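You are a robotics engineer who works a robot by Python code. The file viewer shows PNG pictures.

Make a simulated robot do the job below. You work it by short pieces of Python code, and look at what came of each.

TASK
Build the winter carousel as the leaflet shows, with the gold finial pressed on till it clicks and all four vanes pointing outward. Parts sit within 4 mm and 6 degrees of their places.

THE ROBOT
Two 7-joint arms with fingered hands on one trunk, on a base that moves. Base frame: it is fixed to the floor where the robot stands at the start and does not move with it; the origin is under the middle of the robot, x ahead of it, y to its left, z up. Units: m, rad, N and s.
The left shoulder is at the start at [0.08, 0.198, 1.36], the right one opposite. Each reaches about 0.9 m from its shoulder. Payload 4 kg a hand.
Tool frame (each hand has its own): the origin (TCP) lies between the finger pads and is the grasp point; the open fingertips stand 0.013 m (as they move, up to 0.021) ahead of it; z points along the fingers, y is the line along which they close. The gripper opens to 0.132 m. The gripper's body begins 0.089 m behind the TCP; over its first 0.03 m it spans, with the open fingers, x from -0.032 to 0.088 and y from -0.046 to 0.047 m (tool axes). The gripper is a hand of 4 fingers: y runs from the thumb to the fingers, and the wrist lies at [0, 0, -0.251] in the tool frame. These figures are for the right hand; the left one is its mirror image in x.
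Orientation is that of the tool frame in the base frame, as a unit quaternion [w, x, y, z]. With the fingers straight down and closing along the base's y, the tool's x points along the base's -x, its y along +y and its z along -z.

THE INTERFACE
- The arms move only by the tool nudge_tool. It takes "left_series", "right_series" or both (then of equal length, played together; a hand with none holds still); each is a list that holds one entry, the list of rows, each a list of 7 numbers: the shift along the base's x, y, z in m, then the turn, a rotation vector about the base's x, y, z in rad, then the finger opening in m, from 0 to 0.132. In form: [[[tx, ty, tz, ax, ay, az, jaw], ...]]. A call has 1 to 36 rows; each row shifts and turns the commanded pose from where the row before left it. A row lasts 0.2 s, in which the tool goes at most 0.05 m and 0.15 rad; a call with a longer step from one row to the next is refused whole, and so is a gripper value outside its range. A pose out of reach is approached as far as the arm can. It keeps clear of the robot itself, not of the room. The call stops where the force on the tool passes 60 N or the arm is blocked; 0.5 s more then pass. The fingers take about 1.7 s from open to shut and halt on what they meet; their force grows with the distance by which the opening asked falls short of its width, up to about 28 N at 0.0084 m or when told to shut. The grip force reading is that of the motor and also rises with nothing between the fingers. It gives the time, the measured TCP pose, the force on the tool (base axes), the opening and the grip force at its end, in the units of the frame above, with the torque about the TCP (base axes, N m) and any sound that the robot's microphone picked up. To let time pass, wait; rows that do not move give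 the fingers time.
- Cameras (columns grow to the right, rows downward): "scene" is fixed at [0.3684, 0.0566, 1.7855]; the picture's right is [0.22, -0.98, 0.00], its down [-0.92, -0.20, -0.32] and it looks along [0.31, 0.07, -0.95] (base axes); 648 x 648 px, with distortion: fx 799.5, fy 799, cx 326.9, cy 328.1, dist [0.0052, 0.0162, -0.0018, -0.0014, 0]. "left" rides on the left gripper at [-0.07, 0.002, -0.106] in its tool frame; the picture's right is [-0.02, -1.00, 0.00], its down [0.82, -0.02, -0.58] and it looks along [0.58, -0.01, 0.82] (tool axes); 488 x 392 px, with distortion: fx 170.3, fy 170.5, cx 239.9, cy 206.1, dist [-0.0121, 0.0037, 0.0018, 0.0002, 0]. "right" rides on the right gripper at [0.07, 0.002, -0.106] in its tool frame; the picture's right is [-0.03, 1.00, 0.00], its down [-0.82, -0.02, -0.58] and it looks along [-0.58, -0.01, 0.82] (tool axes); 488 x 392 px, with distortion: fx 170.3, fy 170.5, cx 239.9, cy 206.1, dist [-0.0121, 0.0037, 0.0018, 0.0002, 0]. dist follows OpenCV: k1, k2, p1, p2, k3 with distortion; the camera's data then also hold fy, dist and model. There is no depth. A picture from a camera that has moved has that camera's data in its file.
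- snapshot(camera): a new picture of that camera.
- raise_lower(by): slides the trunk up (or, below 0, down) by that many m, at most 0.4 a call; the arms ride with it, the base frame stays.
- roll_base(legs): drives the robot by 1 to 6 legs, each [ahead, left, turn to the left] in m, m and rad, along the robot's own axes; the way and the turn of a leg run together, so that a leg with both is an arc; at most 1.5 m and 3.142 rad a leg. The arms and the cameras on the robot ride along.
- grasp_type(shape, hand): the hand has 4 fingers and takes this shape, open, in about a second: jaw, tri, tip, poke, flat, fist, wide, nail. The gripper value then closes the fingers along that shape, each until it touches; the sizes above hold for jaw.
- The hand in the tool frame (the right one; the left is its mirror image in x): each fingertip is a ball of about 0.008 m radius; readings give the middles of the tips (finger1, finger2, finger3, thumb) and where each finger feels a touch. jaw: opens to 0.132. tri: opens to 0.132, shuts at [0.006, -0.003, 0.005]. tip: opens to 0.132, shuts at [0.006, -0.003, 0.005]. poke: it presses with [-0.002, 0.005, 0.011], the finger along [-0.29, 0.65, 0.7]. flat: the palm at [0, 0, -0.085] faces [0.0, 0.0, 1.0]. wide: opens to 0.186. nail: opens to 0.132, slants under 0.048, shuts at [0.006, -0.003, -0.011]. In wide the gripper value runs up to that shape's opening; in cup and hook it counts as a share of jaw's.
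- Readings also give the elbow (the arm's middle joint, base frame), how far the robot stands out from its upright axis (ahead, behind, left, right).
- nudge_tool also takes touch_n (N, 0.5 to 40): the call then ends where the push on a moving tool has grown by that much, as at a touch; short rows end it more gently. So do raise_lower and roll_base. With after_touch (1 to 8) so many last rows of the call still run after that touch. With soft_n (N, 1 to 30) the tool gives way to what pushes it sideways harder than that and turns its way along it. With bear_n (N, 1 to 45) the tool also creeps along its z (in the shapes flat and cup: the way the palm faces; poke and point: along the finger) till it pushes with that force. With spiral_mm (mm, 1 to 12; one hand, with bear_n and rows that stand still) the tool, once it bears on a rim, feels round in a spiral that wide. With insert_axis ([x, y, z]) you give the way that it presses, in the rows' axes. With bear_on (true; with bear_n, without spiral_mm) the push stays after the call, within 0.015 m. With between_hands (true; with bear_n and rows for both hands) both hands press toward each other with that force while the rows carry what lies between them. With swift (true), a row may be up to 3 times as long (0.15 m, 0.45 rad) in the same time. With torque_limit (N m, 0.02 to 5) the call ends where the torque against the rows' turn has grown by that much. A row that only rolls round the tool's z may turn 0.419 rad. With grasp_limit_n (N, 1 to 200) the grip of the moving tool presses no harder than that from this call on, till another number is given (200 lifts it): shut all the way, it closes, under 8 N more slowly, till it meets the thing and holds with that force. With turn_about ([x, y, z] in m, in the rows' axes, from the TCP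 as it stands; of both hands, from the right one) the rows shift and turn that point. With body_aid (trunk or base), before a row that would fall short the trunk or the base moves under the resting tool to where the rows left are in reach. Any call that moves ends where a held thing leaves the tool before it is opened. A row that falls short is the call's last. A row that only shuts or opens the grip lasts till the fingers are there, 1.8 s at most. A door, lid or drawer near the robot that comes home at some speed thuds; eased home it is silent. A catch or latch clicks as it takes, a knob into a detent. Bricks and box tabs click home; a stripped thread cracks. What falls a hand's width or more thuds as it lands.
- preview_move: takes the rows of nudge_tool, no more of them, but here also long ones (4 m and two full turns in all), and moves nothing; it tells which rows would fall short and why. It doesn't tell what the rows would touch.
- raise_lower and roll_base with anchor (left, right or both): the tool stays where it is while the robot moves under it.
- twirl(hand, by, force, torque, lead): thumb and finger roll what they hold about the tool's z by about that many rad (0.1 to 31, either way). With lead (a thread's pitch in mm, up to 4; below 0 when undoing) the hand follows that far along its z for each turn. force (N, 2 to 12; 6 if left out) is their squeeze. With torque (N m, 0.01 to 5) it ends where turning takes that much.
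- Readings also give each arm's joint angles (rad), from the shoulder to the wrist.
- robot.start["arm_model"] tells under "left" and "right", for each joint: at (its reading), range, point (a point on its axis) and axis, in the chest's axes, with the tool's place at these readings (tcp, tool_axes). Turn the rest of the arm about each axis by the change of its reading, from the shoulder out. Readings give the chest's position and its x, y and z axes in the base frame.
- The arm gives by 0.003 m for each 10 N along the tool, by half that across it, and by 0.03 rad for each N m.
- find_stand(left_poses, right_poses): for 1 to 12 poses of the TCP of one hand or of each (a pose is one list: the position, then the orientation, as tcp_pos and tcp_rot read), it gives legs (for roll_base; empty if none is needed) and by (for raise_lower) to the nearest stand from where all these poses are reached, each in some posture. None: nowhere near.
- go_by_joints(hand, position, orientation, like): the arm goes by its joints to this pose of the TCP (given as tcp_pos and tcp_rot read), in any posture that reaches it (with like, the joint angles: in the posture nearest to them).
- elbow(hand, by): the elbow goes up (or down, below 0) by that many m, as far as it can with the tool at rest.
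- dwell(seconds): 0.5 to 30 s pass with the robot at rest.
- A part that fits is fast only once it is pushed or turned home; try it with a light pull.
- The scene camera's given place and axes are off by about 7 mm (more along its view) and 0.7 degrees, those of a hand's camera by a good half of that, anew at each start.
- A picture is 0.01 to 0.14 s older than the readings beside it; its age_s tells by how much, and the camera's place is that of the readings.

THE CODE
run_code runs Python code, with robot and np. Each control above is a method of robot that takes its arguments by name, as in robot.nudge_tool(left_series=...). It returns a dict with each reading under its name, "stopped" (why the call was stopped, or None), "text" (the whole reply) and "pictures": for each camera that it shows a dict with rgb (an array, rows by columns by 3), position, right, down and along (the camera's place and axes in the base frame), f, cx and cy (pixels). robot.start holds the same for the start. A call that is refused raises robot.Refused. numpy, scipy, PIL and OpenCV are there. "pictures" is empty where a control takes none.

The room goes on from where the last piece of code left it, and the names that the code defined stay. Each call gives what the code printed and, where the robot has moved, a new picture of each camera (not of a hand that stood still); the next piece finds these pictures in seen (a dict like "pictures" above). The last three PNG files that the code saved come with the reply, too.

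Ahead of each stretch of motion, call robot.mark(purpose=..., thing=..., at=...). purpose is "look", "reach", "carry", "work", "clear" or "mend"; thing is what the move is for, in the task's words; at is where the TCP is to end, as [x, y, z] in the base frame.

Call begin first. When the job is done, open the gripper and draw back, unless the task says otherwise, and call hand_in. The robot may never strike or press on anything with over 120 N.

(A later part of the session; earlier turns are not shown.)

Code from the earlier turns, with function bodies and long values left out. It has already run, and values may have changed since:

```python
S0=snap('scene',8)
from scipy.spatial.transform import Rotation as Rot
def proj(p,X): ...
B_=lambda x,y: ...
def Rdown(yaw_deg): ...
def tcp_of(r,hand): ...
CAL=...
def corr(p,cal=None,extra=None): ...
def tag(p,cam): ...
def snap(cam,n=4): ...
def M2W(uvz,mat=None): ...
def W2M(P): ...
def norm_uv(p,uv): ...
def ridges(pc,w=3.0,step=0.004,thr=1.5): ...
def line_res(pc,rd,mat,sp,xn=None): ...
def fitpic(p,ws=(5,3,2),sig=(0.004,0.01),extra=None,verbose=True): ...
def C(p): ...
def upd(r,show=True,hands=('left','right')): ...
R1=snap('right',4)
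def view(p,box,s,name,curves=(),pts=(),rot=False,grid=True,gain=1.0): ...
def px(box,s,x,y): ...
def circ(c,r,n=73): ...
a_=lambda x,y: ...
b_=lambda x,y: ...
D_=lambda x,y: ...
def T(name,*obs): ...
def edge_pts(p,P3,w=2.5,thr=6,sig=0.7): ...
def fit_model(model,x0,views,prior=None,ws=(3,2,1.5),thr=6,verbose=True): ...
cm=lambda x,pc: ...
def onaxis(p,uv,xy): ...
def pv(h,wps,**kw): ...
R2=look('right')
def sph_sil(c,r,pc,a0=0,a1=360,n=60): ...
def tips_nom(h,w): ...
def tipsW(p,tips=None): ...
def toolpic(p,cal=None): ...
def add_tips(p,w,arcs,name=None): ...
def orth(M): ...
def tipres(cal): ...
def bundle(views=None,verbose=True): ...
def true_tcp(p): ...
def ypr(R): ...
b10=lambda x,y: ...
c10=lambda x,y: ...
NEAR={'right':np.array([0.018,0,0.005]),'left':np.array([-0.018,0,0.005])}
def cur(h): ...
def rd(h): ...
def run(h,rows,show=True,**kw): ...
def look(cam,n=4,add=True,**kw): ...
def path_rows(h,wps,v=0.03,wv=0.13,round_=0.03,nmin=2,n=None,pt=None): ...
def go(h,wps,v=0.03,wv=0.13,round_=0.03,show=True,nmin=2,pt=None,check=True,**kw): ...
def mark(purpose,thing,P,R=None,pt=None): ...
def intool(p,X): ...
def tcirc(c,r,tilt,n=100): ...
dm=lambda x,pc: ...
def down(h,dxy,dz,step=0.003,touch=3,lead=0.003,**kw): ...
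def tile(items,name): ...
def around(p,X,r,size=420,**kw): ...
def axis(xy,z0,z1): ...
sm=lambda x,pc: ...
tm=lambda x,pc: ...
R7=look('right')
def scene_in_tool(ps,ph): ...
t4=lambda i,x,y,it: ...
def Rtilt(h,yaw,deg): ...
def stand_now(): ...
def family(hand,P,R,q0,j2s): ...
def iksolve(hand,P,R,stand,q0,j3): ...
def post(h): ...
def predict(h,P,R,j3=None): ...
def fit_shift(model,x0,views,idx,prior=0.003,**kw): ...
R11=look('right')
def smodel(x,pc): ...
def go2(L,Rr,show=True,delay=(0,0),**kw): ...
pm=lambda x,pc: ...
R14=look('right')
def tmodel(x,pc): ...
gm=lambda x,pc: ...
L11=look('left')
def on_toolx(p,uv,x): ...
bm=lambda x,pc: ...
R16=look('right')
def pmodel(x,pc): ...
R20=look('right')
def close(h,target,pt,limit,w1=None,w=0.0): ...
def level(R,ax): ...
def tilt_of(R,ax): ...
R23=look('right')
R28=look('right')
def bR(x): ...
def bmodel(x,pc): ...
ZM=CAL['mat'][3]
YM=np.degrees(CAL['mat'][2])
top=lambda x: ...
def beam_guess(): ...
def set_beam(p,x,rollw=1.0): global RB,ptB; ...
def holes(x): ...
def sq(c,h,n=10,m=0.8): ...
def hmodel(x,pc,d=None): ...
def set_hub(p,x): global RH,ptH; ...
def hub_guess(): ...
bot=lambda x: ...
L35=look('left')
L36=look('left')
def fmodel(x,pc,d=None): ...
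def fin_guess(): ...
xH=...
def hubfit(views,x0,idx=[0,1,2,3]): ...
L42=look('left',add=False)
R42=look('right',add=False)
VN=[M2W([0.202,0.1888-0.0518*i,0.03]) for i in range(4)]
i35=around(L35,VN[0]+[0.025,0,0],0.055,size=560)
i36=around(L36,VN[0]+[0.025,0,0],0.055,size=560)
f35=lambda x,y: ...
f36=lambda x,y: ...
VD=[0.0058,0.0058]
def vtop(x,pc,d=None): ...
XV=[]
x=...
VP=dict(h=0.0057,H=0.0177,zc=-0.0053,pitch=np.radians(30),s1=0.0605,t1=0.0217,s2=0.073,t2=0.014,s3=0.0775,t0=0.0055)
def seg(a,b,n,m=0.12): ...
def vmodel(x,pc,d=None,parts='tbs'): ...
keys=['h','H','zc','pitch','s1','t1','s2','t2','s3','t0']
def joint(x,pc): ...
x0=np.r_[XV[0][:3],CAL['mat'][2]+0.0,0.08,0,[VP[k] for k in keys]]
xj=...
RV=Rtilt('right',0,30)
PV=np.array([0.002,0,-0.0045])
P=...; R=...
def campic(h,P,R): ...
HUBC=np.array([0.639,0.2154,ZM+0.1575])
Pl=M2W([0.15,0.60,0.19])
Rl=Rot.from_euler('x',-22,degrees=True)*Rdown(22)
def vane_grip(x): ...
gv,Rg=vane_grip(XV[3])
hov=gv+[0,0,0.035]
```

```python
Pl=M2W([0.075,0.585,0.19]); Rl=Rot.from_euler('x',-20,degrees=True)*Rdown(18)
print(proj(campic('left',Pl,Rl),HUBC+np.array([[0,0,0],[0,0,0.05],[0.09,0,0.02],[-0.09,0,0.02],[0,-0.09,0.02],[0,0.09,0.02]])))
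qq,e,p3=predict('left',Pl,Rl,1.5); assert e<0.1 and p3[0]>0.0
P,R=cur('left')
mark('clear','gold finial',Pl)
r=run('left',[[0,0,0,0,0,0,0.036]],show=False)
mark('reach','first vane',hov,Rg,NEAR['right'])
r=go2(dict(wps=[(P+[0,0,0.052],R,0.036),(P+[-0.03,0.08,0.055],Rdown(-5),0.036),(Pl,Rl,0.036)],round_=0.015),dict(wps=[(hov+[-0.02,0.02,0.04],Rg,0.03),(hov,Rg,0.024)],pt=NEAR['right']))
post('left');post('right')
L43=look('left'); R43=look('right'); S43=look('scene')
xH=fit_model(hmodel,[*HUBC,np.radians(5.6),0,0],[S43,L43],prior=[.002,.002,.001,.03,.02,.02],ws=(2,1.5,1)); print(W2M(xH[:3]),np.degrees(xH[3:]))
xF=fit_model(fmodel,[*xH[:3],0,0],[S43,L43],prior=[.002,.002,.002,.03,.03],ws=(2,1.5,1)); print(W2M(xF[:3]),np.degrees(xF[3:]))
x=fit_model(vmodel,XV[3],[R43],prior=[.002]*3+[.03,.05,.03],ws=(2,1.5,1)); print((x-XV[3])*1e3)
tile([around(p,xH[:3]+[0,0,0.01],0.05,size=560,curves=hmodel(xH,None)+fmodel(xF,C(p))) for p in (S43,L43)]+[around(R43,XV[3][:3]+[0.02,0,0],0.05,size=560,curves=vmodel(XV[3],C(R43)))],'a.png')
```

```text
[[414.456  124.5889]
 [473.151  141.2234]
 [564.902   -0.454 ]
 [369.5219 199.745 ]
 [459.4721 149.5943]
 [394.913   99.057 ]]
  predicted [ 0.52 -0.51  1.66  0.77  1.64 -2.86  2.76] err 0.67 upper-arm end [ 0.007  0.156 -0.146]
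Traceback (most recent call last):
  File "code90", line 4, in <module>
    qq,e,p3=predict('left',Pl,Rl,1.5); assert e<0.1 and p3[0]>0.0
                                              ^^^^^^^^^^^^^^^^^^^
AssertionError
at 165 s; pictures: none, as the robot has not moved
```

```python
for tilt,Pm in ((45,[0.17,0.545,0.19]),(50,[0.17,0.545,0.185]),(50,[0.19,0.545,0.185])):
    Pl=M2W(Pm); Rl=Rtilt('left',-83,-tilt); print(Rl.apply([0,0,1]))
    print(proj(campic('left',Pl,Rl),HUBC+np.array([[0,0,0],[0,0,0.05],[0.09,0,0.02],[-0.09,0,0.02],[0,-0.09,0.02],[0,0.09,0.02]])).round(0).tolist())
    qq,e,p3=predict('left',Pl,Rl,1.4)
```

```text
[ 0.0862 -0.7018 -0.7071]
[[253.0, 60.0], [259.0, -1.0], [167.0, 28.0], [344.0, 53.0], [266.0, -25.0], [243.0, 119.0]]
  predicted [ 0.54  0.05  1.4   0.18  1.75 -2.52  0.7 ] err 0.0 upper-arm end [ 0.087  0.202 -0.167]
[ 0.0934 -0.7603 -0.6428]
[[252.0, 71.0], [258.0, 13.0], [170.0, 41.0], [339.0, 63.0], [263.0, -2.0], [243.0, 121.0]]
  predicted [ 0.57  0.12  1.38  0.03  1.77 -2.48  0.61] err 0.0 upper-arm end [ 0.096  0.208 -0.166]
[ 0.0934 -0.7603 -0.6428]
[[270.0, 71.0], [280.0, 14.0], [189.0, 41.0], [358.0, 64.0], [280.0, -1.0], [265.0, 122.0]]
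  predicted [ 0.55  0.23  1.26  0.03  1.74 -2.44  0.59] err 0.0 upper-arm end [ 0.111  0.217 -0.163]
at 165 s; pictures: none, as the robot has not moved
```

```python
Pl=M2W([0.16,0.548,0.178]); Rl=Rtilt('left',-83,-54)
qq,e,p3=predict('left',Pl,Rl,1.3); assert e<0.1 and p3[0]>0.0
P,R=cur('left')
mark('clear','gold finial',Pl)
r=run('left',[[0,0,0,0,0,0,0.036]],show=False)
mark('reach','first vane',hov,Rg,NEAR['right'])
r=go2(dict(wps=[(P+[0,0,0.055],R,0.036),(M2W([0.15,0.47,0.23]),Rtilt('left',-55,-22),0.036),(Pl,Rl,0.036)],round_=0.015),dict(wps=[(hov+[-0.02,0.02,0.04],Rg,0.03),(hov,Rg,0.024)],pt=NEAR['right']))
post('left');post('right')
L43=look('left'); R43=look('right'); S43=look('scene')
xH=fit_model(hmodel,[*HUBC,np.radians(5.6),0,0],[S43,L43],prior=[.002,.002,.001,.03,.02,.02],ws=(2,1.5,1)); print(W2M(xH[:3]),np.degrees(xH[3:]))
xF=fit_model(fmodel,[*xH[:3],0,0],[S43,L43],prior=[.002,.002,.002,.03,.03],ws=(2,1.5,1)); print(W2M(xF[:3]),np.degrees(xF[3:]))
x=fit_model(vmodel,XV[3],[R43],prior=[.002]*3+[.03,.05,.03],ws=(2,1.5,1)); print((x-XV[3])*1e3)
tile([around(p,xH[:3]+[0,0,0.01],0.05,size=560,curves=hmodel(xH,None)+fmodel(xF,C(p))) for p in (S43,L43)]+[around(R43,XV[3][:3]+[0.02,0,0],0.05,size=560,curves=vmodel(XV[3],C(R43)))],'a.png')
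```

```text
predicted [ 0.6   0.1   1.3   0.12  1.89 -2.56  0.66] err 0.0 upper-arm end [ 0.093  0.207 -0.167]
t 170.9 stopped None
  left [0.6262 0.3865 0.9891] ypr [-85.59  -5.62 -54.15] F [1.1, 0.1, -0.4] T [0.0, -0.02, 0.0] w 0.0368 g 0.1
  right [ 0.7444 -0.1203  0.8904] ypr [  7.78 -26.18   3.58] F [-0.5, 0.0, -0.1] T [-0.01, 0.01, 0.01] w 0.0232 g 0.0
  | left joints allow a turn about the tool's z of: [4.014, -2.443]
  | right joints allow a turn about the tool's z of: [2.094, -3.84]
  | stops so far: 2
  q [ 0.6    0.096  1.1    0.426  2.075 -2.733  0.897] upper-arm end [ 0.092  0.206 -0.167]
  q [ 0.127 -0.161  0.791  1.203  2.742  1.648  0.88 ] upper-arm end [ 0.052 -0.195 -0.166]
left 425 422 rms 0.251 e mm [-0.03 -0.8   0.69] deg [-0.03 -0.26 -0.02]
  seen tcp [0.6252 0.3865 0.989 ] [-85.75  -5.78 -54.21] vs expected [-0.5  0.1 -1.4] vs reading [-1.  -0.  -0.1]
right 150 150 rms 0.139 e mm [-2.68 -0.23 -0.9 ] deg [ 0.12 -0.28 -0.08]
  seen tcp [ 0.744  -0.1198  0.8914] [  7.85 -26.56   3.83] vs expected [-2.6 -1.8  0.4] vs reading [-0.4  0.5  1. ]
fit [ 0.6384  0.2146  0.9701  0.0961  0.0006 -0.005 ] n 297 inl 273 rms 0.27
[0.1513 0.3759 0.1577] [ 5.5066  0.033  -0.2846]
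fit [0.6389 0.2148 0.9706 0.0005 0.003 ] n 173 inl 156 rms 0.28
[0.1518 0.3761 0.1582] [0.0313 0.1701]
fit [ 0.7299 -0.1198  0.8501  0.1227  0.0711 -0.0004] n 121 inl 110 rms 0.25
[-1.2389  0.0882  1.9169 -3.1728  9.9903 -6.3598]
at 171 s; pictures: scene, right, left, a.png
```

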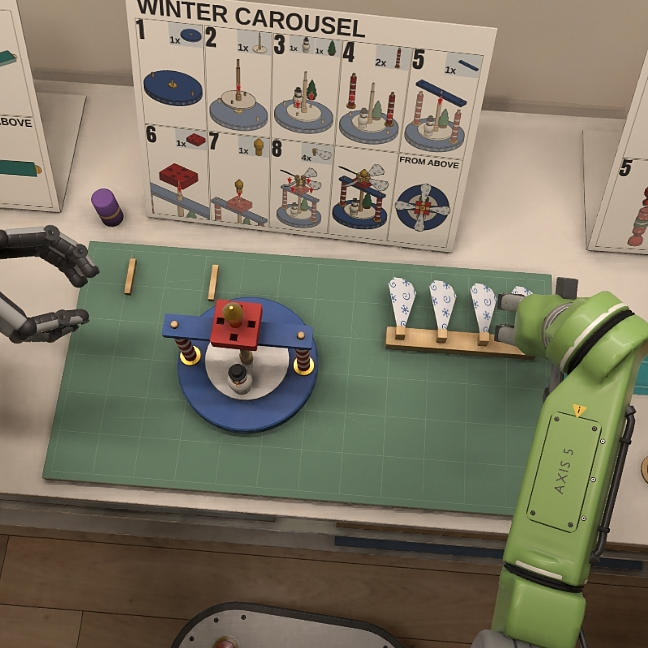

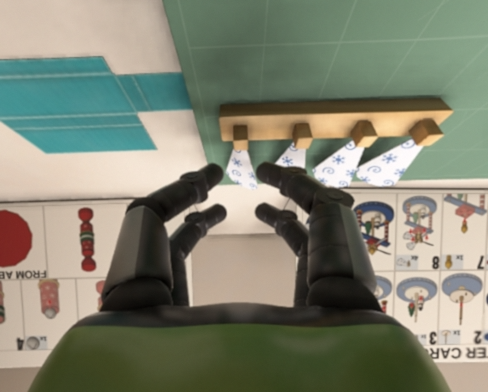

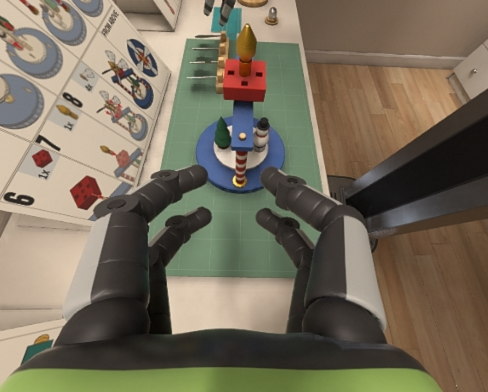

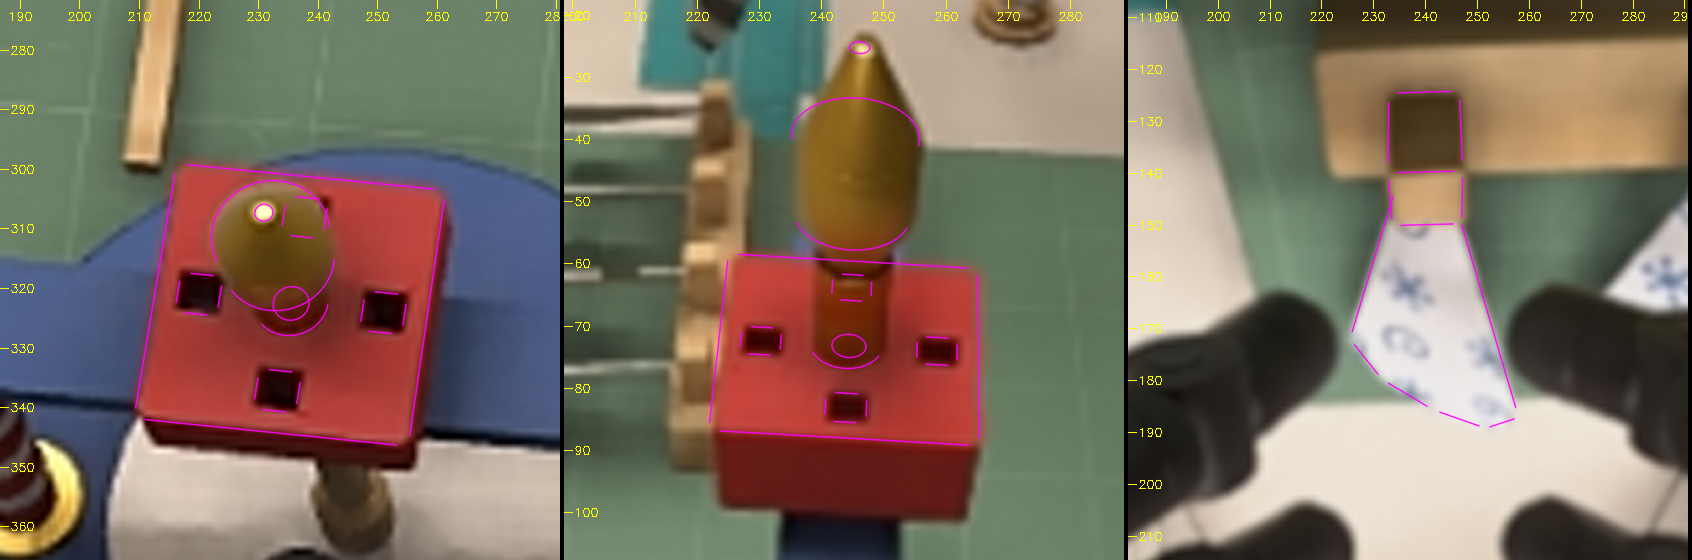

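```python
XV[3]=fit_model(vmodel,XV[3],(S0,R7,R28,R23,R20,R43),prior=[.002]*3+[.03,.05,.03],ws=(1.5,1),verbose=False); print(W2M(XV[3][:3]),np.degrees(XV[3][3:]))
gv,Rg=vane_grip(XV[3])
mark('reach','first vane',gv,Rg,NEAR['right'])
r=go('right',[(gv,Rg,0.023)],pt=NEAR['right'],v=0.012); post('right')
R44=look('right'); L44=look('left',add=False)
print('pinch point in tool',intool(R44,gv),'turn',np.degrees((Rg*cur('right')[1].inv()).as_rotvec()))
x=fit_shift(vmodel,XV[3],[R44],[0,1,3,4,5],prior=np.array([.002,.002,.03,.05,.03]),ws=(2,1.5,1)); print((x-XV[3])*1e3)
tile([around(R44,XV[3][:3]+[0.01,0,0],0.04,size=700,curves=vmodel(XV[3],C(R44)),gain=1.3),around(L44,XV[3][:3]+[0.01,0,0],0.07,size=700,curves=vmodel(XV[3],C(L44)))],'a.png')
```

```text
[0.2019 0.0325 0.0358] [7.1755 3.4363 0.2498]
t 172.4 stopped None
  right [ 0.7492 -0.1175  0.8545] ypr [  7.93 -26.06   3.72] F [-0.5, 0.2, -0.4] T [0.01, 0.0, 0.03] w 0.0232 g 0.0
  | right joints allow a turn about the tool's z of: [2.094, -3.84]
  | stops so far: 2
  q [ 0.119 -0.12   0.707  1.15   2.789  1.529  0.925] upper-arm end [ 0.059 -0.196 -0.167]
right 97 97 rms 0.105 e mm [-0.27 -1.19  0.25] deg [ 0.01 -0.1   0.06]
  seen tcp [ 0.7487 -0.117   0.8554] [  7.91 -26.18   3.86] vs expected [ 2.1  1.  -0.7] vs reading [-0.5  0.5  0.9]
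left 425 420 rms 0.264 e mm [ 0.7  -1.04  0.84] deg [ 0.03 -0.17 -0.05]
  seen tcp [0.6252 0.3866 0.989 ] [-85.64  -5.71 -54.14] vs expected [-0.   0.1 -0. ] vs reading [-0.6 -0.2 -0. ]
pinch point in tool [ 0.0197 -0.0008  0.0034] turn [-0.0873 -0.1351  0.0651]
fit [ 0.7311 -0.1198  0.1165  0.0615  0.0209] n 116 inl 108 rms 0.25
[ 0.0667  0.1074  0.     -8.7484  1.4824 16.5643]
at 172 s; pictures: scene, right, a.png
```

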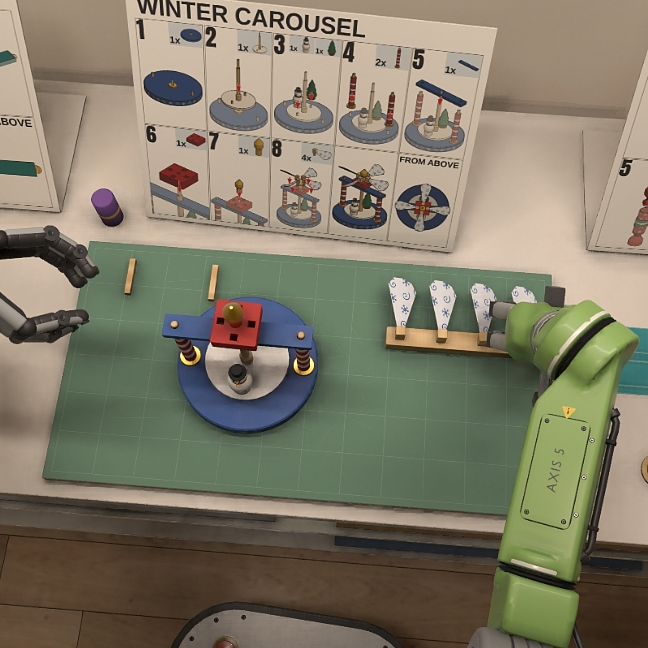

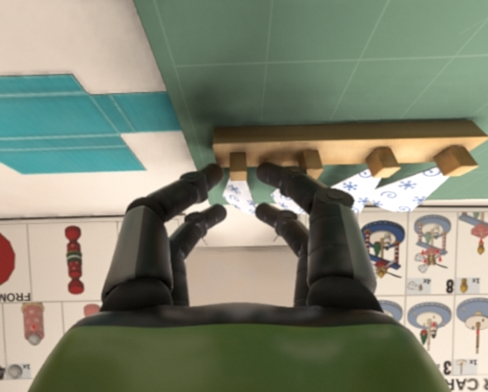

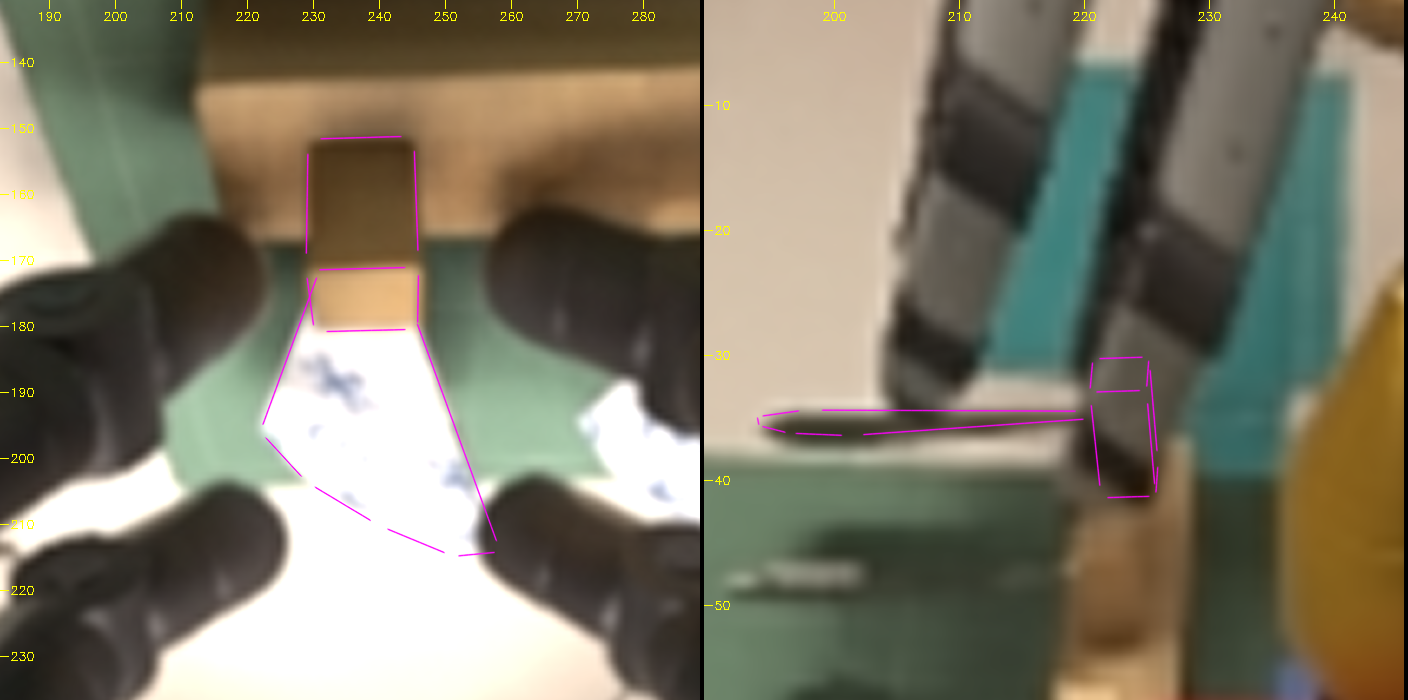

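```python
def pinch(h,target,pt,limit,w1):
    P,R=cur(h); d=np.array(target)-(P+R.apply(pt)); print('centring',(d*1e3).round(1))
    r=run(h,[[*map(float,d),0,0,0,w1],[0,0,0,0,0,0,0.0]]+[[0,0,0,0,0,0,0.0]]*5,grasp_limit_n=limit); print('  tips',r[h+'_fingertips']); return r
r=pinch('right',gv,NEAR['right'],12,0.020)
R45=look('right'); L45=look('left',add=False)
x45=fit_shift(vmodel,XV[3],[R45],[0,1,3,4,5],prior=np.array([.002,.002,.03,.05,.03]),ws=(3,2,1.5,1)); print((x45-XV[3])*1e3)
tile([around(R45,XV[3][:3]+[0.01,0,0],0.04,size=700,curves=vmodel(x45,C(R45)),gain=1.3),around(L45,XV[3][:3]+[0.01,0,0],0.07,size=700,curves=vmodel(x45,C(L45)))],'a.png')
```

```text
centring [-2.1 -1.   0.7]
t 174.2 stopped None
  right [ 0.7474 -0.1186  0.8552] ypr [  7.93 -26.06   3.72] F [-0.8, -0.6, -0.2] T [0.02, -0.03, 0.02] w 0.0057 g 12.4
  | left_mean force: [0.14, -0.11, -0.22]
  | right_mean force: [-0.09, 0.02, 0.51]
  | right_touch: [[0.0181, 0.0066, 0.0053], -, -, [0.0191, -0.0068, 0.005]]
  | right joints allow a turn about the tool's z of: [2.094, -3.84]
  | stops so far: 2
  tips [[0.0179, 0.0108, 0.0049], [-0.0186, 0.0055, 0.0042], [-0.0186, -0.0047, 0.0038], [0.0177, -0.0117, 0.0048]]
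right 95 95 rms 0.087 e mm [-0.03  0.4  -1.14] deg [ 0.1  -0.15 -0.02]
  seen tcp [ 0.7466 -0.118   0.8548] [  7.9  -26.15   3.93] vs expected [ 0.  -0.  -1.3] vs reading [-0.8  0.6 -0.4]
left 420 417 rms 0.261 e mm [ 0.38 -1.22  0.59] deg [ 0.05 -0.22 -0.05]
  seen tcp [0.625  0.3865 0.9887] [-85.69  -5.74 -54.11] vs expected [-0.2 -0.1 -0.3] vs reading [-0.7 -0.2 -0.3]
fit [ 0.731  -0.12    0.1224  0.0359  0.0222] n 96 inl 82 rms 0.24
[ -0.1073  -0.1092   0.      -2.8496 -24.0749  17.8779]
at 174 s; pictures: scene, right, a.png
```

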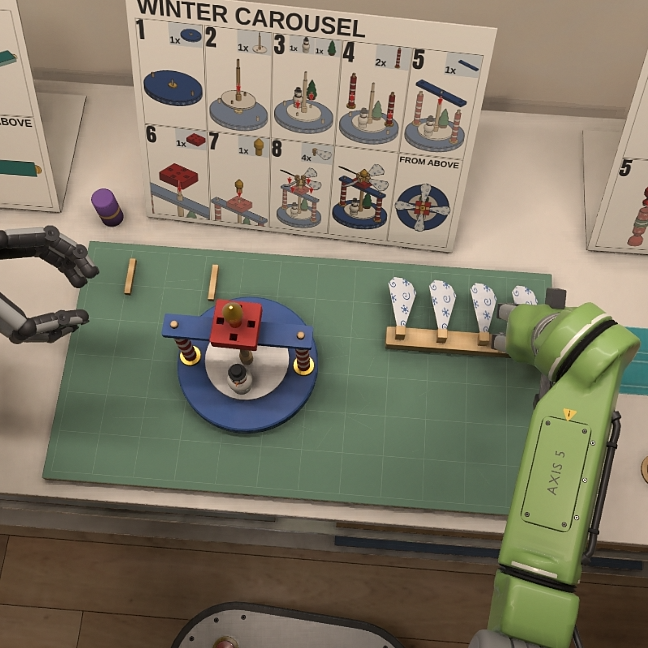

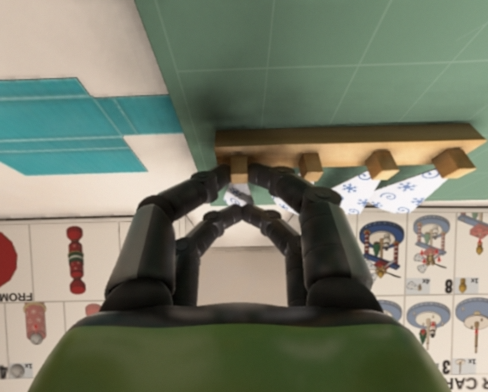

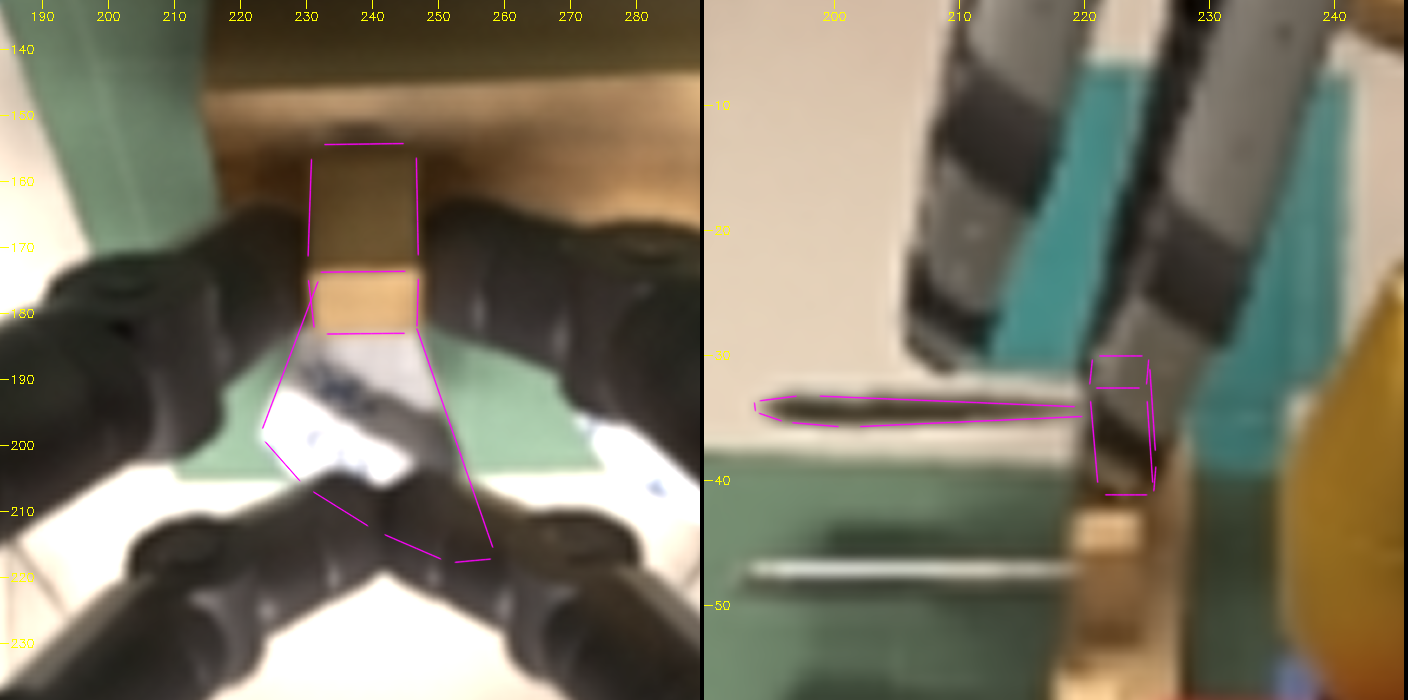

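```python
def set_vane(p,x):
    global ptV,RVh
    ptV=intool(p,x[:3]); RVh=cur('right')[1].inv()*bR(x)
def vane_guess(): P,R=cur('right'); return np.r_[P+R.apply(ptV),(R*RVh).as_euler('ZYX')]
x=fit_model(vmodel,x45,[R45,L45],prior=[.001,.001,.001,.02,.03,.02],ws=(1.5,1)); print((x-XV[3])*1e3)
set_vane(R45,x); ptM=ptV+RVh.apply([0,0,-0.022]); c=cur('right')[0]+cur('right')[1].apply(ptM)
Rup=Rot.from_euler('z',x[3])*RVh.inv()
mark('carry','first vane into the back socket',c+[0,0,0.028],Rup,ptM)
r=go('right',[(c+[0,0,0.004],Rup),(c+[0,0,0.028],Rup)],pt=ptM,v=0.005,round_=0.001,touch_n=3)
R46=look('right'); L46=look('left',add=False); S46=look('scene')
g=vane_guess(); x46=fit_model(vmodel,g,[R46,L46],prior=[.001,.001,.001,.02,.03,.02],ws=(2,1.5,1)); print((x46-g)[:3]*1e3,np.degrees(x46[3:]))
tile([around(R46,x46[:3]+[0.0,0,-0.012],0.04,size=700,curves=vmodel(x46,C(R46)),gain=1.5),around(L46,x46[:3]+[0.01,0,-0.02],0.07,size=700,curves=vmodel(x46,C(L46)))],'a.png')
```

```text
fit [ 0.7315 -0.12    0.8479  0.1208  0.0333  0.0289] n 179 inl 154 rms 0.24
[  0.3903  -0.1041  -0.3368  -4.3876 -26.6687  24.5559]
t 176.3 stopped None
  right [ 0.7454 -0.1177  0.8856] ypr [  8.44 -27.9    2.57] F [0.3, 0.3, 0.6] T [0.0, 0.0, -0.03] w 0.0057 g 12.6
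  | right_touch: [[0.0175, 0.0065, 0.0043], -, -, [0.0183, -0.0065, 0.0046]]
  | right joints allow a turn about the tool's z of: [2.094, -3.84]
  | stops so far: 2
right 137 137 rms 0.122 e mm [-1.58 -0.77  0.07] deg [ 0.01 -0.16 -0.01]
  seen tcp [ 0.7449 -0.1168  0.8855] [  8.35 -28.28   2.61] vs expected [-0.6  0.5  2.2] vs reading [-0.5  0.9 -0.1]
left 442 437 rms 0.264 e mm [ 0.41 -0.76  0.59] deg [-0.03 -0.21 -0.04]
  seen tcp [0.625  0.3868 0.9889] [-85.67  -5.74 -54.19] vs expected [0.  0.3 0.2] vs reading [-0.7 -0.  -0.1]
fit [ 0.7289 -0.119   0.8794  0.1234  0.0376  0.0039] n 180 inl 154 rms 0.29
[-1.1372  0.0556  1.254 ] [7.0703 2.1554 0.2236]
at 176 s; pictures: scene, right, a.png
```

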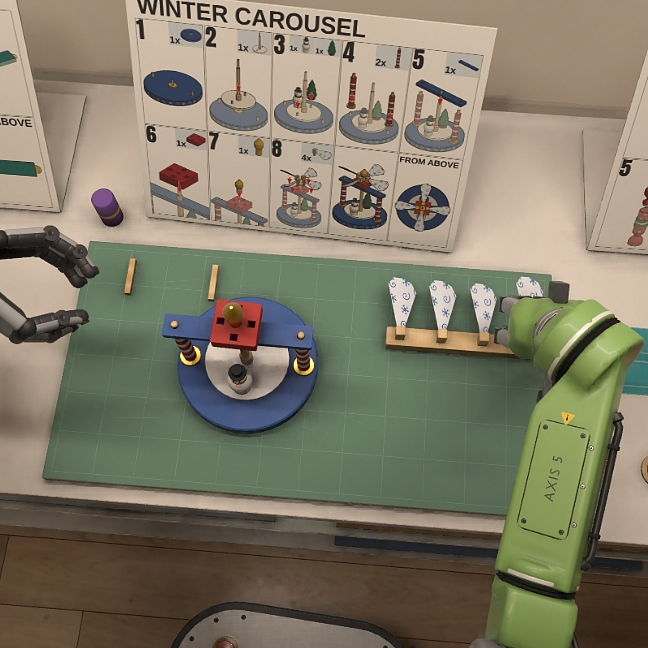

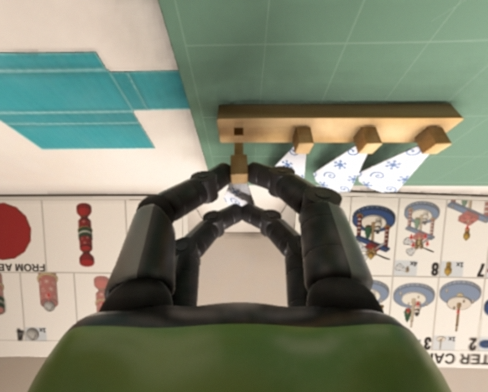

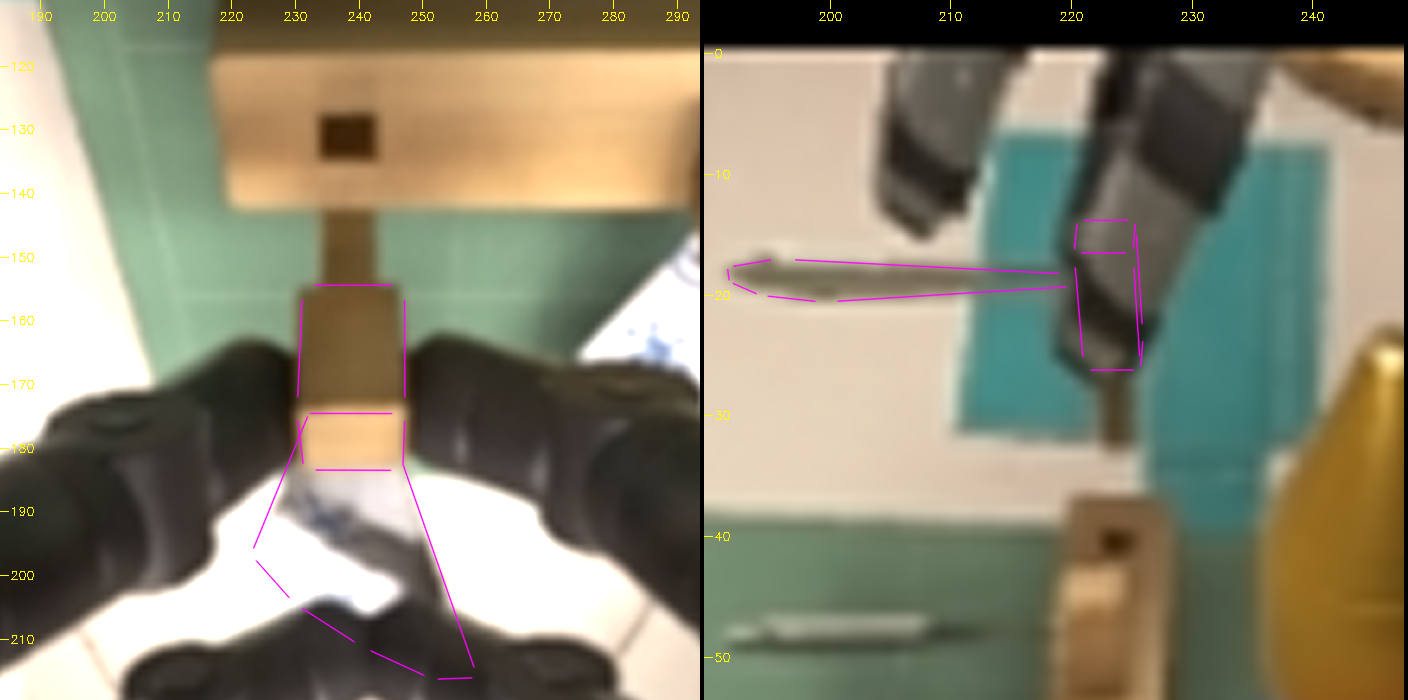

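```python
_vmodel=vmodel; PG=[0.0034,0.014]
def vmodel(x,pc,d=None,parts='tbsp',pg=None):
    out=_vmodel(x,pc,d,parts); pg=PG if pg is None else pg
    if 'p' in parts:
        R=bR(x); o=np.array(x[:3]); h=pg[0]; cs=[(h,h),(-h,h),(-h,-h),(h,-h)]; fr=pc['_front']; z0=-VP['H']-0.003; z1=-VP['H']-pg[1]
        for i in range(4):
            if fr[i]!=fr[i-1]: out.append(o+R.apply(seg([*cs[i],z0],[*cs[i],z1],12)))
            if fr[i]: out.append(o+R.apply(seg([*cs[i],z1],[*cs[(i+1)%4],z1],8)))
    return out
y=fit_model(lambda x,pc:vmodel(x[:6],pc,pg=x[6:]),np.r_[x46,PG],[R46,L46],prior=[.001,.001,.001,.02,.03,.02,.0005,.002],ws=(2,1.5,1)); PG[:]=y[6:]; x46=y[:6]; print(PG,np.degrees(x46[3:]))
TIP=np.array([0,0,-VP['H']-PG[1]])
def socket(xH,k): R=bR(xH)*Rot.from_euler('z',90*k,degrees=True); return xH[:3]+R.apply([0.017,0,0]),R
def tip_of(x): return x[:3]+bR(x).apply(TIP)
def carry_vane(k,name,via=None):
    sp,Rs=socket(np.r_[xH[:4],0,0],k); pt=ptV+RVh.apply(TIP); R=Rs*RVh.inv(); P,R0_=cur('right'); c=P+R0_.apply(pt); out=Rs.apply([1,0,0])
    tgt=sp+out*0.0012+[0,0,0.008]; up=ZM+0.212
    wps=[([c[0]-0.01,c[1]+0.01,ZM+0.15],R0_)]+(via(R0_,R) if via else [])+[([*(sp+out*0.004)[:2],up],R),(tgt+out*0.002+[0,0,0.012],R),(tgt,R)]
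    mark('carry',name,tgt,R,pt)
    r=go('right',wps,pt=pt,v=0.03,wv=0.125,round_=0.025); post('right'); return r
def measure(k,tag_='a.png',scene=False):
    global xH,xV,pR,pL,pS
    pR=look('right'); pL=look('left',add=False); pS=look('scene')
    g=vane_guess(); xV=fit_model(vmodel,g,[pR,pL],prior=[.001,.001,.001,.02,.03,.02],ws=(2,1.5,1)); print('vane vs hand',((xV-g)[:3]*1e3).round(2),'ypr',np.degrees(xV[3:]).round(2))
    xH=fit_model(hmodel,xH,[pR,pL],prior=[.001,.001,.0003,.03,.005,.005],ws=(2,1.5,1)); print('hub',W2M(xH[:3])*1e3,np.degrees(xH[3:]).round(2))
    sp,Rs=socket(xH,k); print('tip - socket (radial, tangential, up)',(Rs.inv().apply(tip_of(xV)-sp)*1e3).round(2),'by hand',(Rs.inv().apply(tip_of(g)-sp)*1e3).round(2),'rel ypr',(Rs.inv()*bR(xV)).as_euler('ZYX',degrees=True).round(2))
    tile([around(p,sp+[0,0,0.015],0.045,size=560,curves=vmodel(xV,C(p))+hmodel(xH,None),gain=1.2) for p in (pR,pL,pS)],tag_)
set_vane(R46,x46)
r=carry_vane(0,'first vane into the back socket',via=lambda R0,R:[(M2W([0.18,0.25,0.215]),R)])
measure(0)
```

```text
fit [ 0.7288 -0.1191  0.8795  0.1267  0.0391 -0.0173  0.0031  0.0139] n 250 inl 213 rms 0.26
[np.float64(0.003109595104583981), np.float64(0.01385868961476257)] [ 7.2604  2.2424 -0.994 ]
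t 180.7 stopped None
  right [0.6736 0.2189 1.0132] ypr [  6.94 -30.13   3.3 ] F [0.6, -0.7, 0.6] T [0.0, 0.03, -0.02] w 0.0057 g 12.4
  | right_touch: [[0.0176, 0.0056, 0.0052], -, -, [0.0187, -0.0059, 0.0056]]
  | right joints allow a turn about the tool's z of: [1.571, -4.712]
  | stops so far: 2
  q [-0.724  0.019  0.883  1.166  2.155  2.004  1.484] upper-arm end [ 0.081 -0.196 -0.168]
right 162 162 rms 0.154 e mm [-1.06 -0.46 -0.8 ] deg [-0.05 -0.08 -0.03]
  seen tcp [0.6715 0.2192 1.014 ] [  6.78 -30.19   3.15] vs expected [-0.9  1.3 -2. ] vs reading [-2.1  0.3  0.8]
left 426 418 rms 0.269 e mm [-0.32 -1.43  0.08] deg [ 0.04 -0.1   0.1 ]
  seen tcp [0.6253 0.3871 0.9891] [-85.64  -5.72 -54.17] vs expected [0.3 0.4 0.2] vs reading [-0.   0.8 -0.1]
fit [ 0.6559  0.2176  1.0071  0.1004 -0.0043  0.0384] n 193 inl 153 rms 0.27
vane vs hand [ 0.3   0.1  -0.33] ypr [ 5.76 -0.25  2.2 ]
fit [ 0.6382  0.2148  0.9702  0.0912  0.0047 -0.0033] n 266 inl 243 rms 0.25
hub [151.1756 376.1743 157.815 ] [ 5.23  0.27 -0.19]
tip - socket (radial, tangential, up) [0.9  2.36 5.78] by hand [0.32 1.14 6.09] rel ypr [ 0.53 -0.52  2.39]
at 181 s; pictures: scene, right, a.png
```

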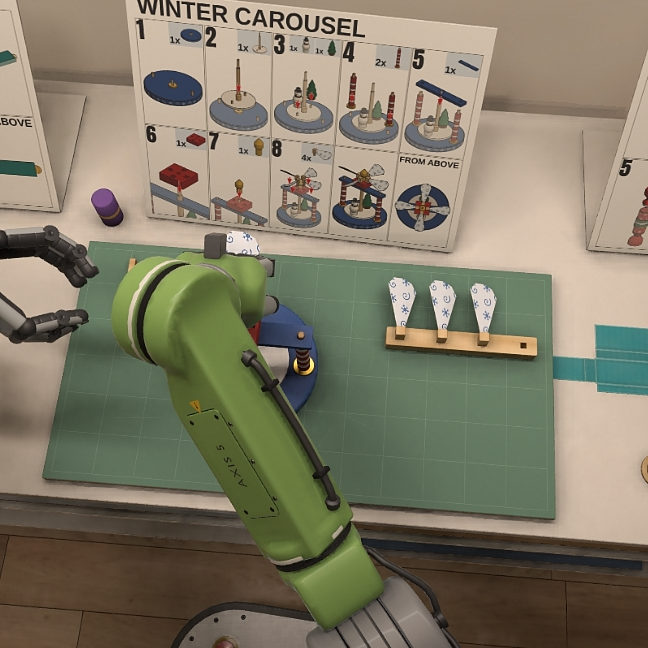

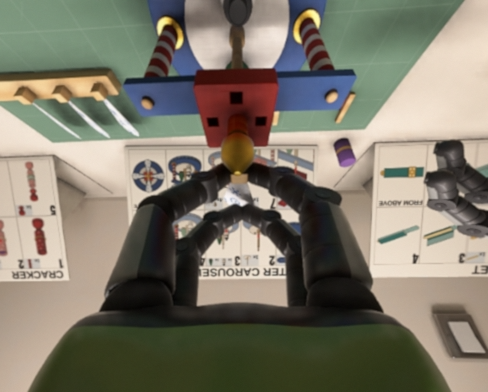

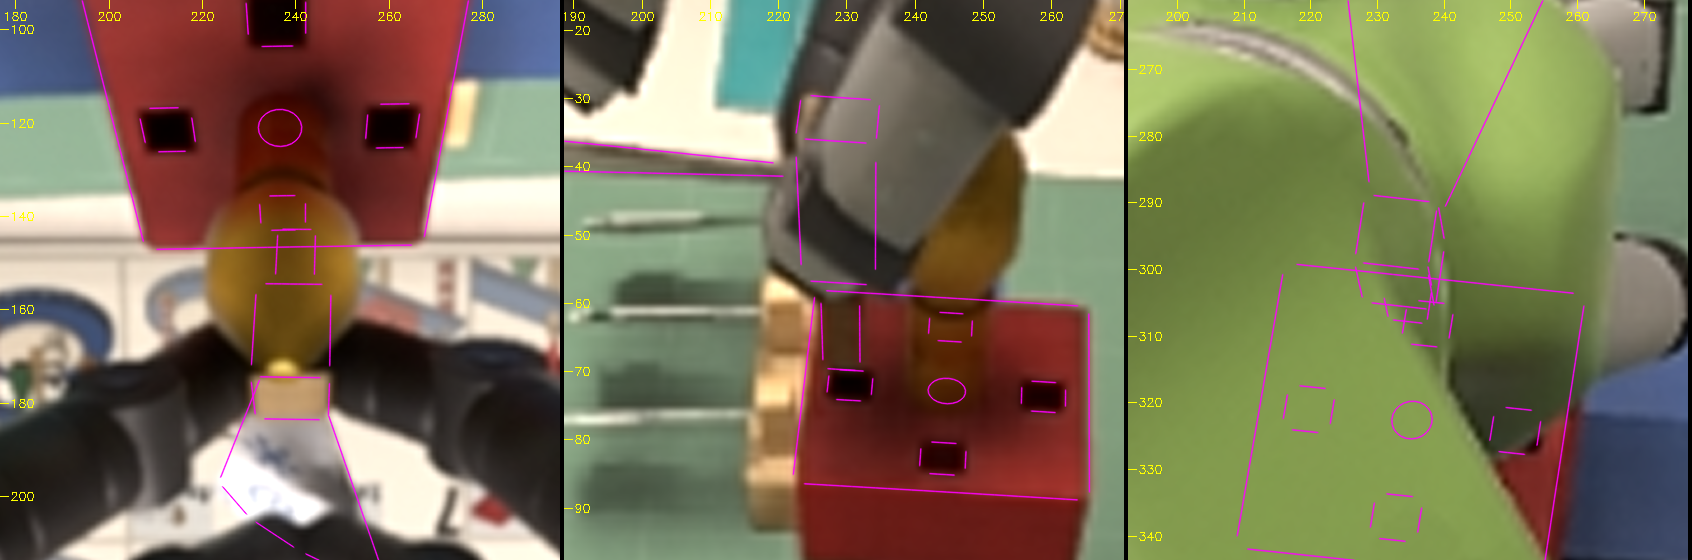

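```python
def insert(k,err,dz,name,drot=(0,0,0)):
    sp,Rs=socket(np.r_[xH[:4],0,0],k); e=-Rs.apply([err[0]*1e-3,err[1]*1e-3,0]); P,R=cur('right'); pt=ptV+RVh.apply(TIP); c=P+R.apply(pt)
    R2=Rs*Rot.from_euler('ZYX',drot,degrees=True)*Rs.inv()*R
    mark('carry',name,P+e-[0,0,dz])
    rows=path_rows('right',[(c+e-[0,0,0.002],R2)],pt=pt,nmin=2); n=int(np.ceil((dz-0.002)/0.0016))
    rows+=[[0,0,-(dz-0.002)/n,0,0,0,0.0]]*n
    return run('right',rows,touch_n=2.5)
r=insert(0,(0.8,1.2),0.022,'first vane into the back socket')
measure(0)
```

```text
t 184.9 stopped None
  right [0.6725 0.216  0.9943] ypr [  6.24 -30.16   2.87] F [1.3, 0.6, 0.6] T [0.02, 0.02, -0.05] w 0.0057 g 12.2
  | right_touch: [[0.0179, 0.0066, 0.005], -, -, [0.0177, -0.0055, 0.0048]]
  | right joints allow a turn about the tool's z of: [1.571, -4.712]
  | stops so far: 2
right 185 179 rms 0.169 e mm [-1.98 -0.29  0.44] deg [ 0.01 -0.01 -0.03]
  seen tcp [0.6716 0.2156 0.9944] [  6.23 -30.12   2.99] vs expected [ 0.7 -2.4  2.4] vs reading [-0.9 -0.4  0.1]
left 391 387 rms 0.253 e mm [-0.05 -1.4  -0.08] deg [ 0.03 -0.07  0.09]
  seen tcp [0.6254 0.387  0.9892] [-85.63  -5.7  -54.16] vs expected [ 0.1 -0.2  0.1] vs reading [ 0.1  0.8 -0.1]
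fit [0.6563 0.2137 0.9863 0.0938 0.0154 0.0039] n 159 inl 140 rms 0.25
vane vs hand [ 0.76 -0.34 -1.56] ypr [5.38 0.88 0.22]
fit [ 0.639   0.2135  0.9705  0.0467  0.0155 -0.0022] n 236 inl 207 rms 0.28
hub [151.7416 374.7697 158.0724] [ 2.68  0.89 -0.13]
tip - socket (radial, tangential, up) [  0.12  -0.5  -15.15] by hand [ -0.37  -0.12 -13.6 ] rel ypr [ 2.7  -0.01  0.31]
at 185 s; pictures: scene, right, a.png
```

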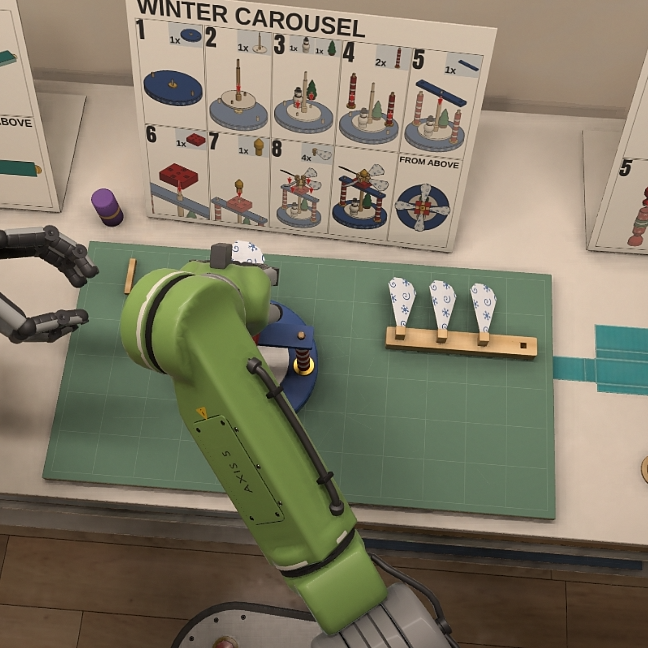

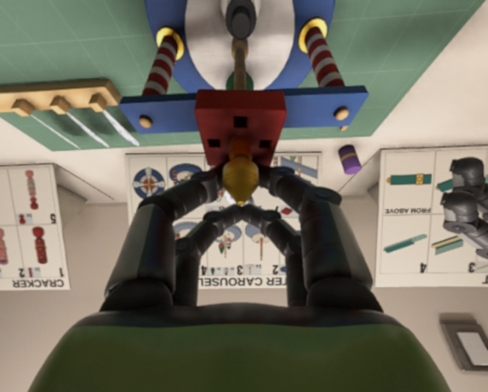

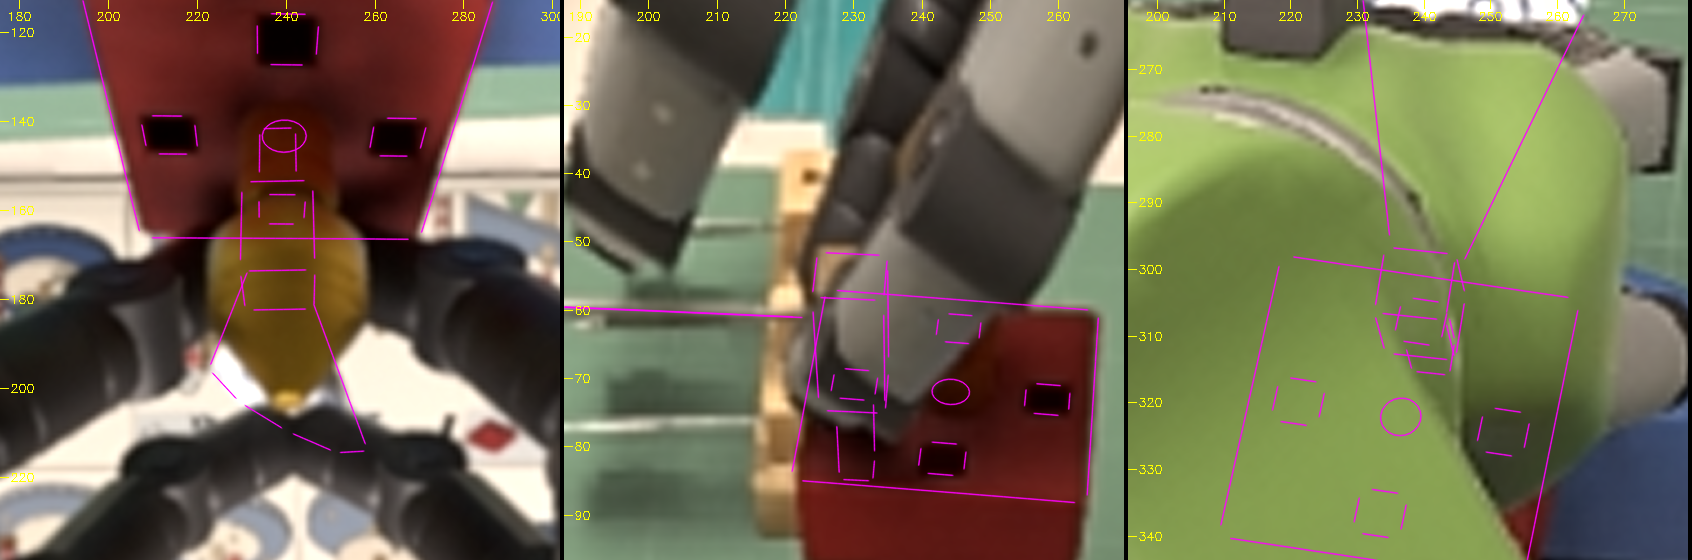

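```python
mark('carry','first vane into the back socket',cur('right')[0]+[0,0.001,0.0003])
r=run('right',[[0,0.0002,0.0008,0,0,0,0],[0,0.0002,0.0008,0,0,0,0]])
measure(0)
```

```text
t 185.7 stopped None
  right [0.6728 0.2169 0.9944] ypr [  6.16 -30.04   2.6 ] F [-0.3, 0.4, 0.9] T [-0.02, 0.0, 0.04] w 0.0057 g 11.9
  | right_touch: [[0.0179, 0.006, 0.0051], -, -, [0.0183, -0.0063, 0.0046]]
  | right joints allow a turn about the tool's z of: [1.571, -4.712]
  | stops so far: 2
right 182 177 rms 0.181 e mm [-0.96  1.17 -0.26] deg [ 0.1  -0.03  0.05]
  seen tcp [0.6719 0.2165 0.9947] [  6.23 -30.07   2.96] vs expected [ 0.3  0.6 -1.3] vs reading [-0.9 -0.4  0.3]
left 385 381 rms 0.249 e mm [-0.47 -1.41 -0.11] deg [ 0.03 -0.14  0.1 ]
  seen tcp [0.6253 0.387  0.9891] [-85.67  -5.74 -54.17] vs expected [-0.1 -0.  -0.1] vs reading [-0.   0.8 -0.2]
fit [0.6563 0.2155 0.9868 0.0809 0.0035 0.009 ] n 154 inl 134 rms 0.26
vane vs hand [ 0.46  0.57 -1.35] ypr [4.63 0.2  0.52]
fit [ 0.6393  0.2142  0.9703  0.0529  0.0261 -0.0107] n 231 inl 201 rms 0.27
hub [152.1378 375.4368 157.8625] [ 3.03  1.5  -0.61]
tip - socket (radial, tangential, up) [  0.35   0.85 -14.23] by hand [ -0.29   0.12 -12.91] rel ypr [ 1.59 -1.31  1.09]
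at 186 s; pictures: scene, a.png
```

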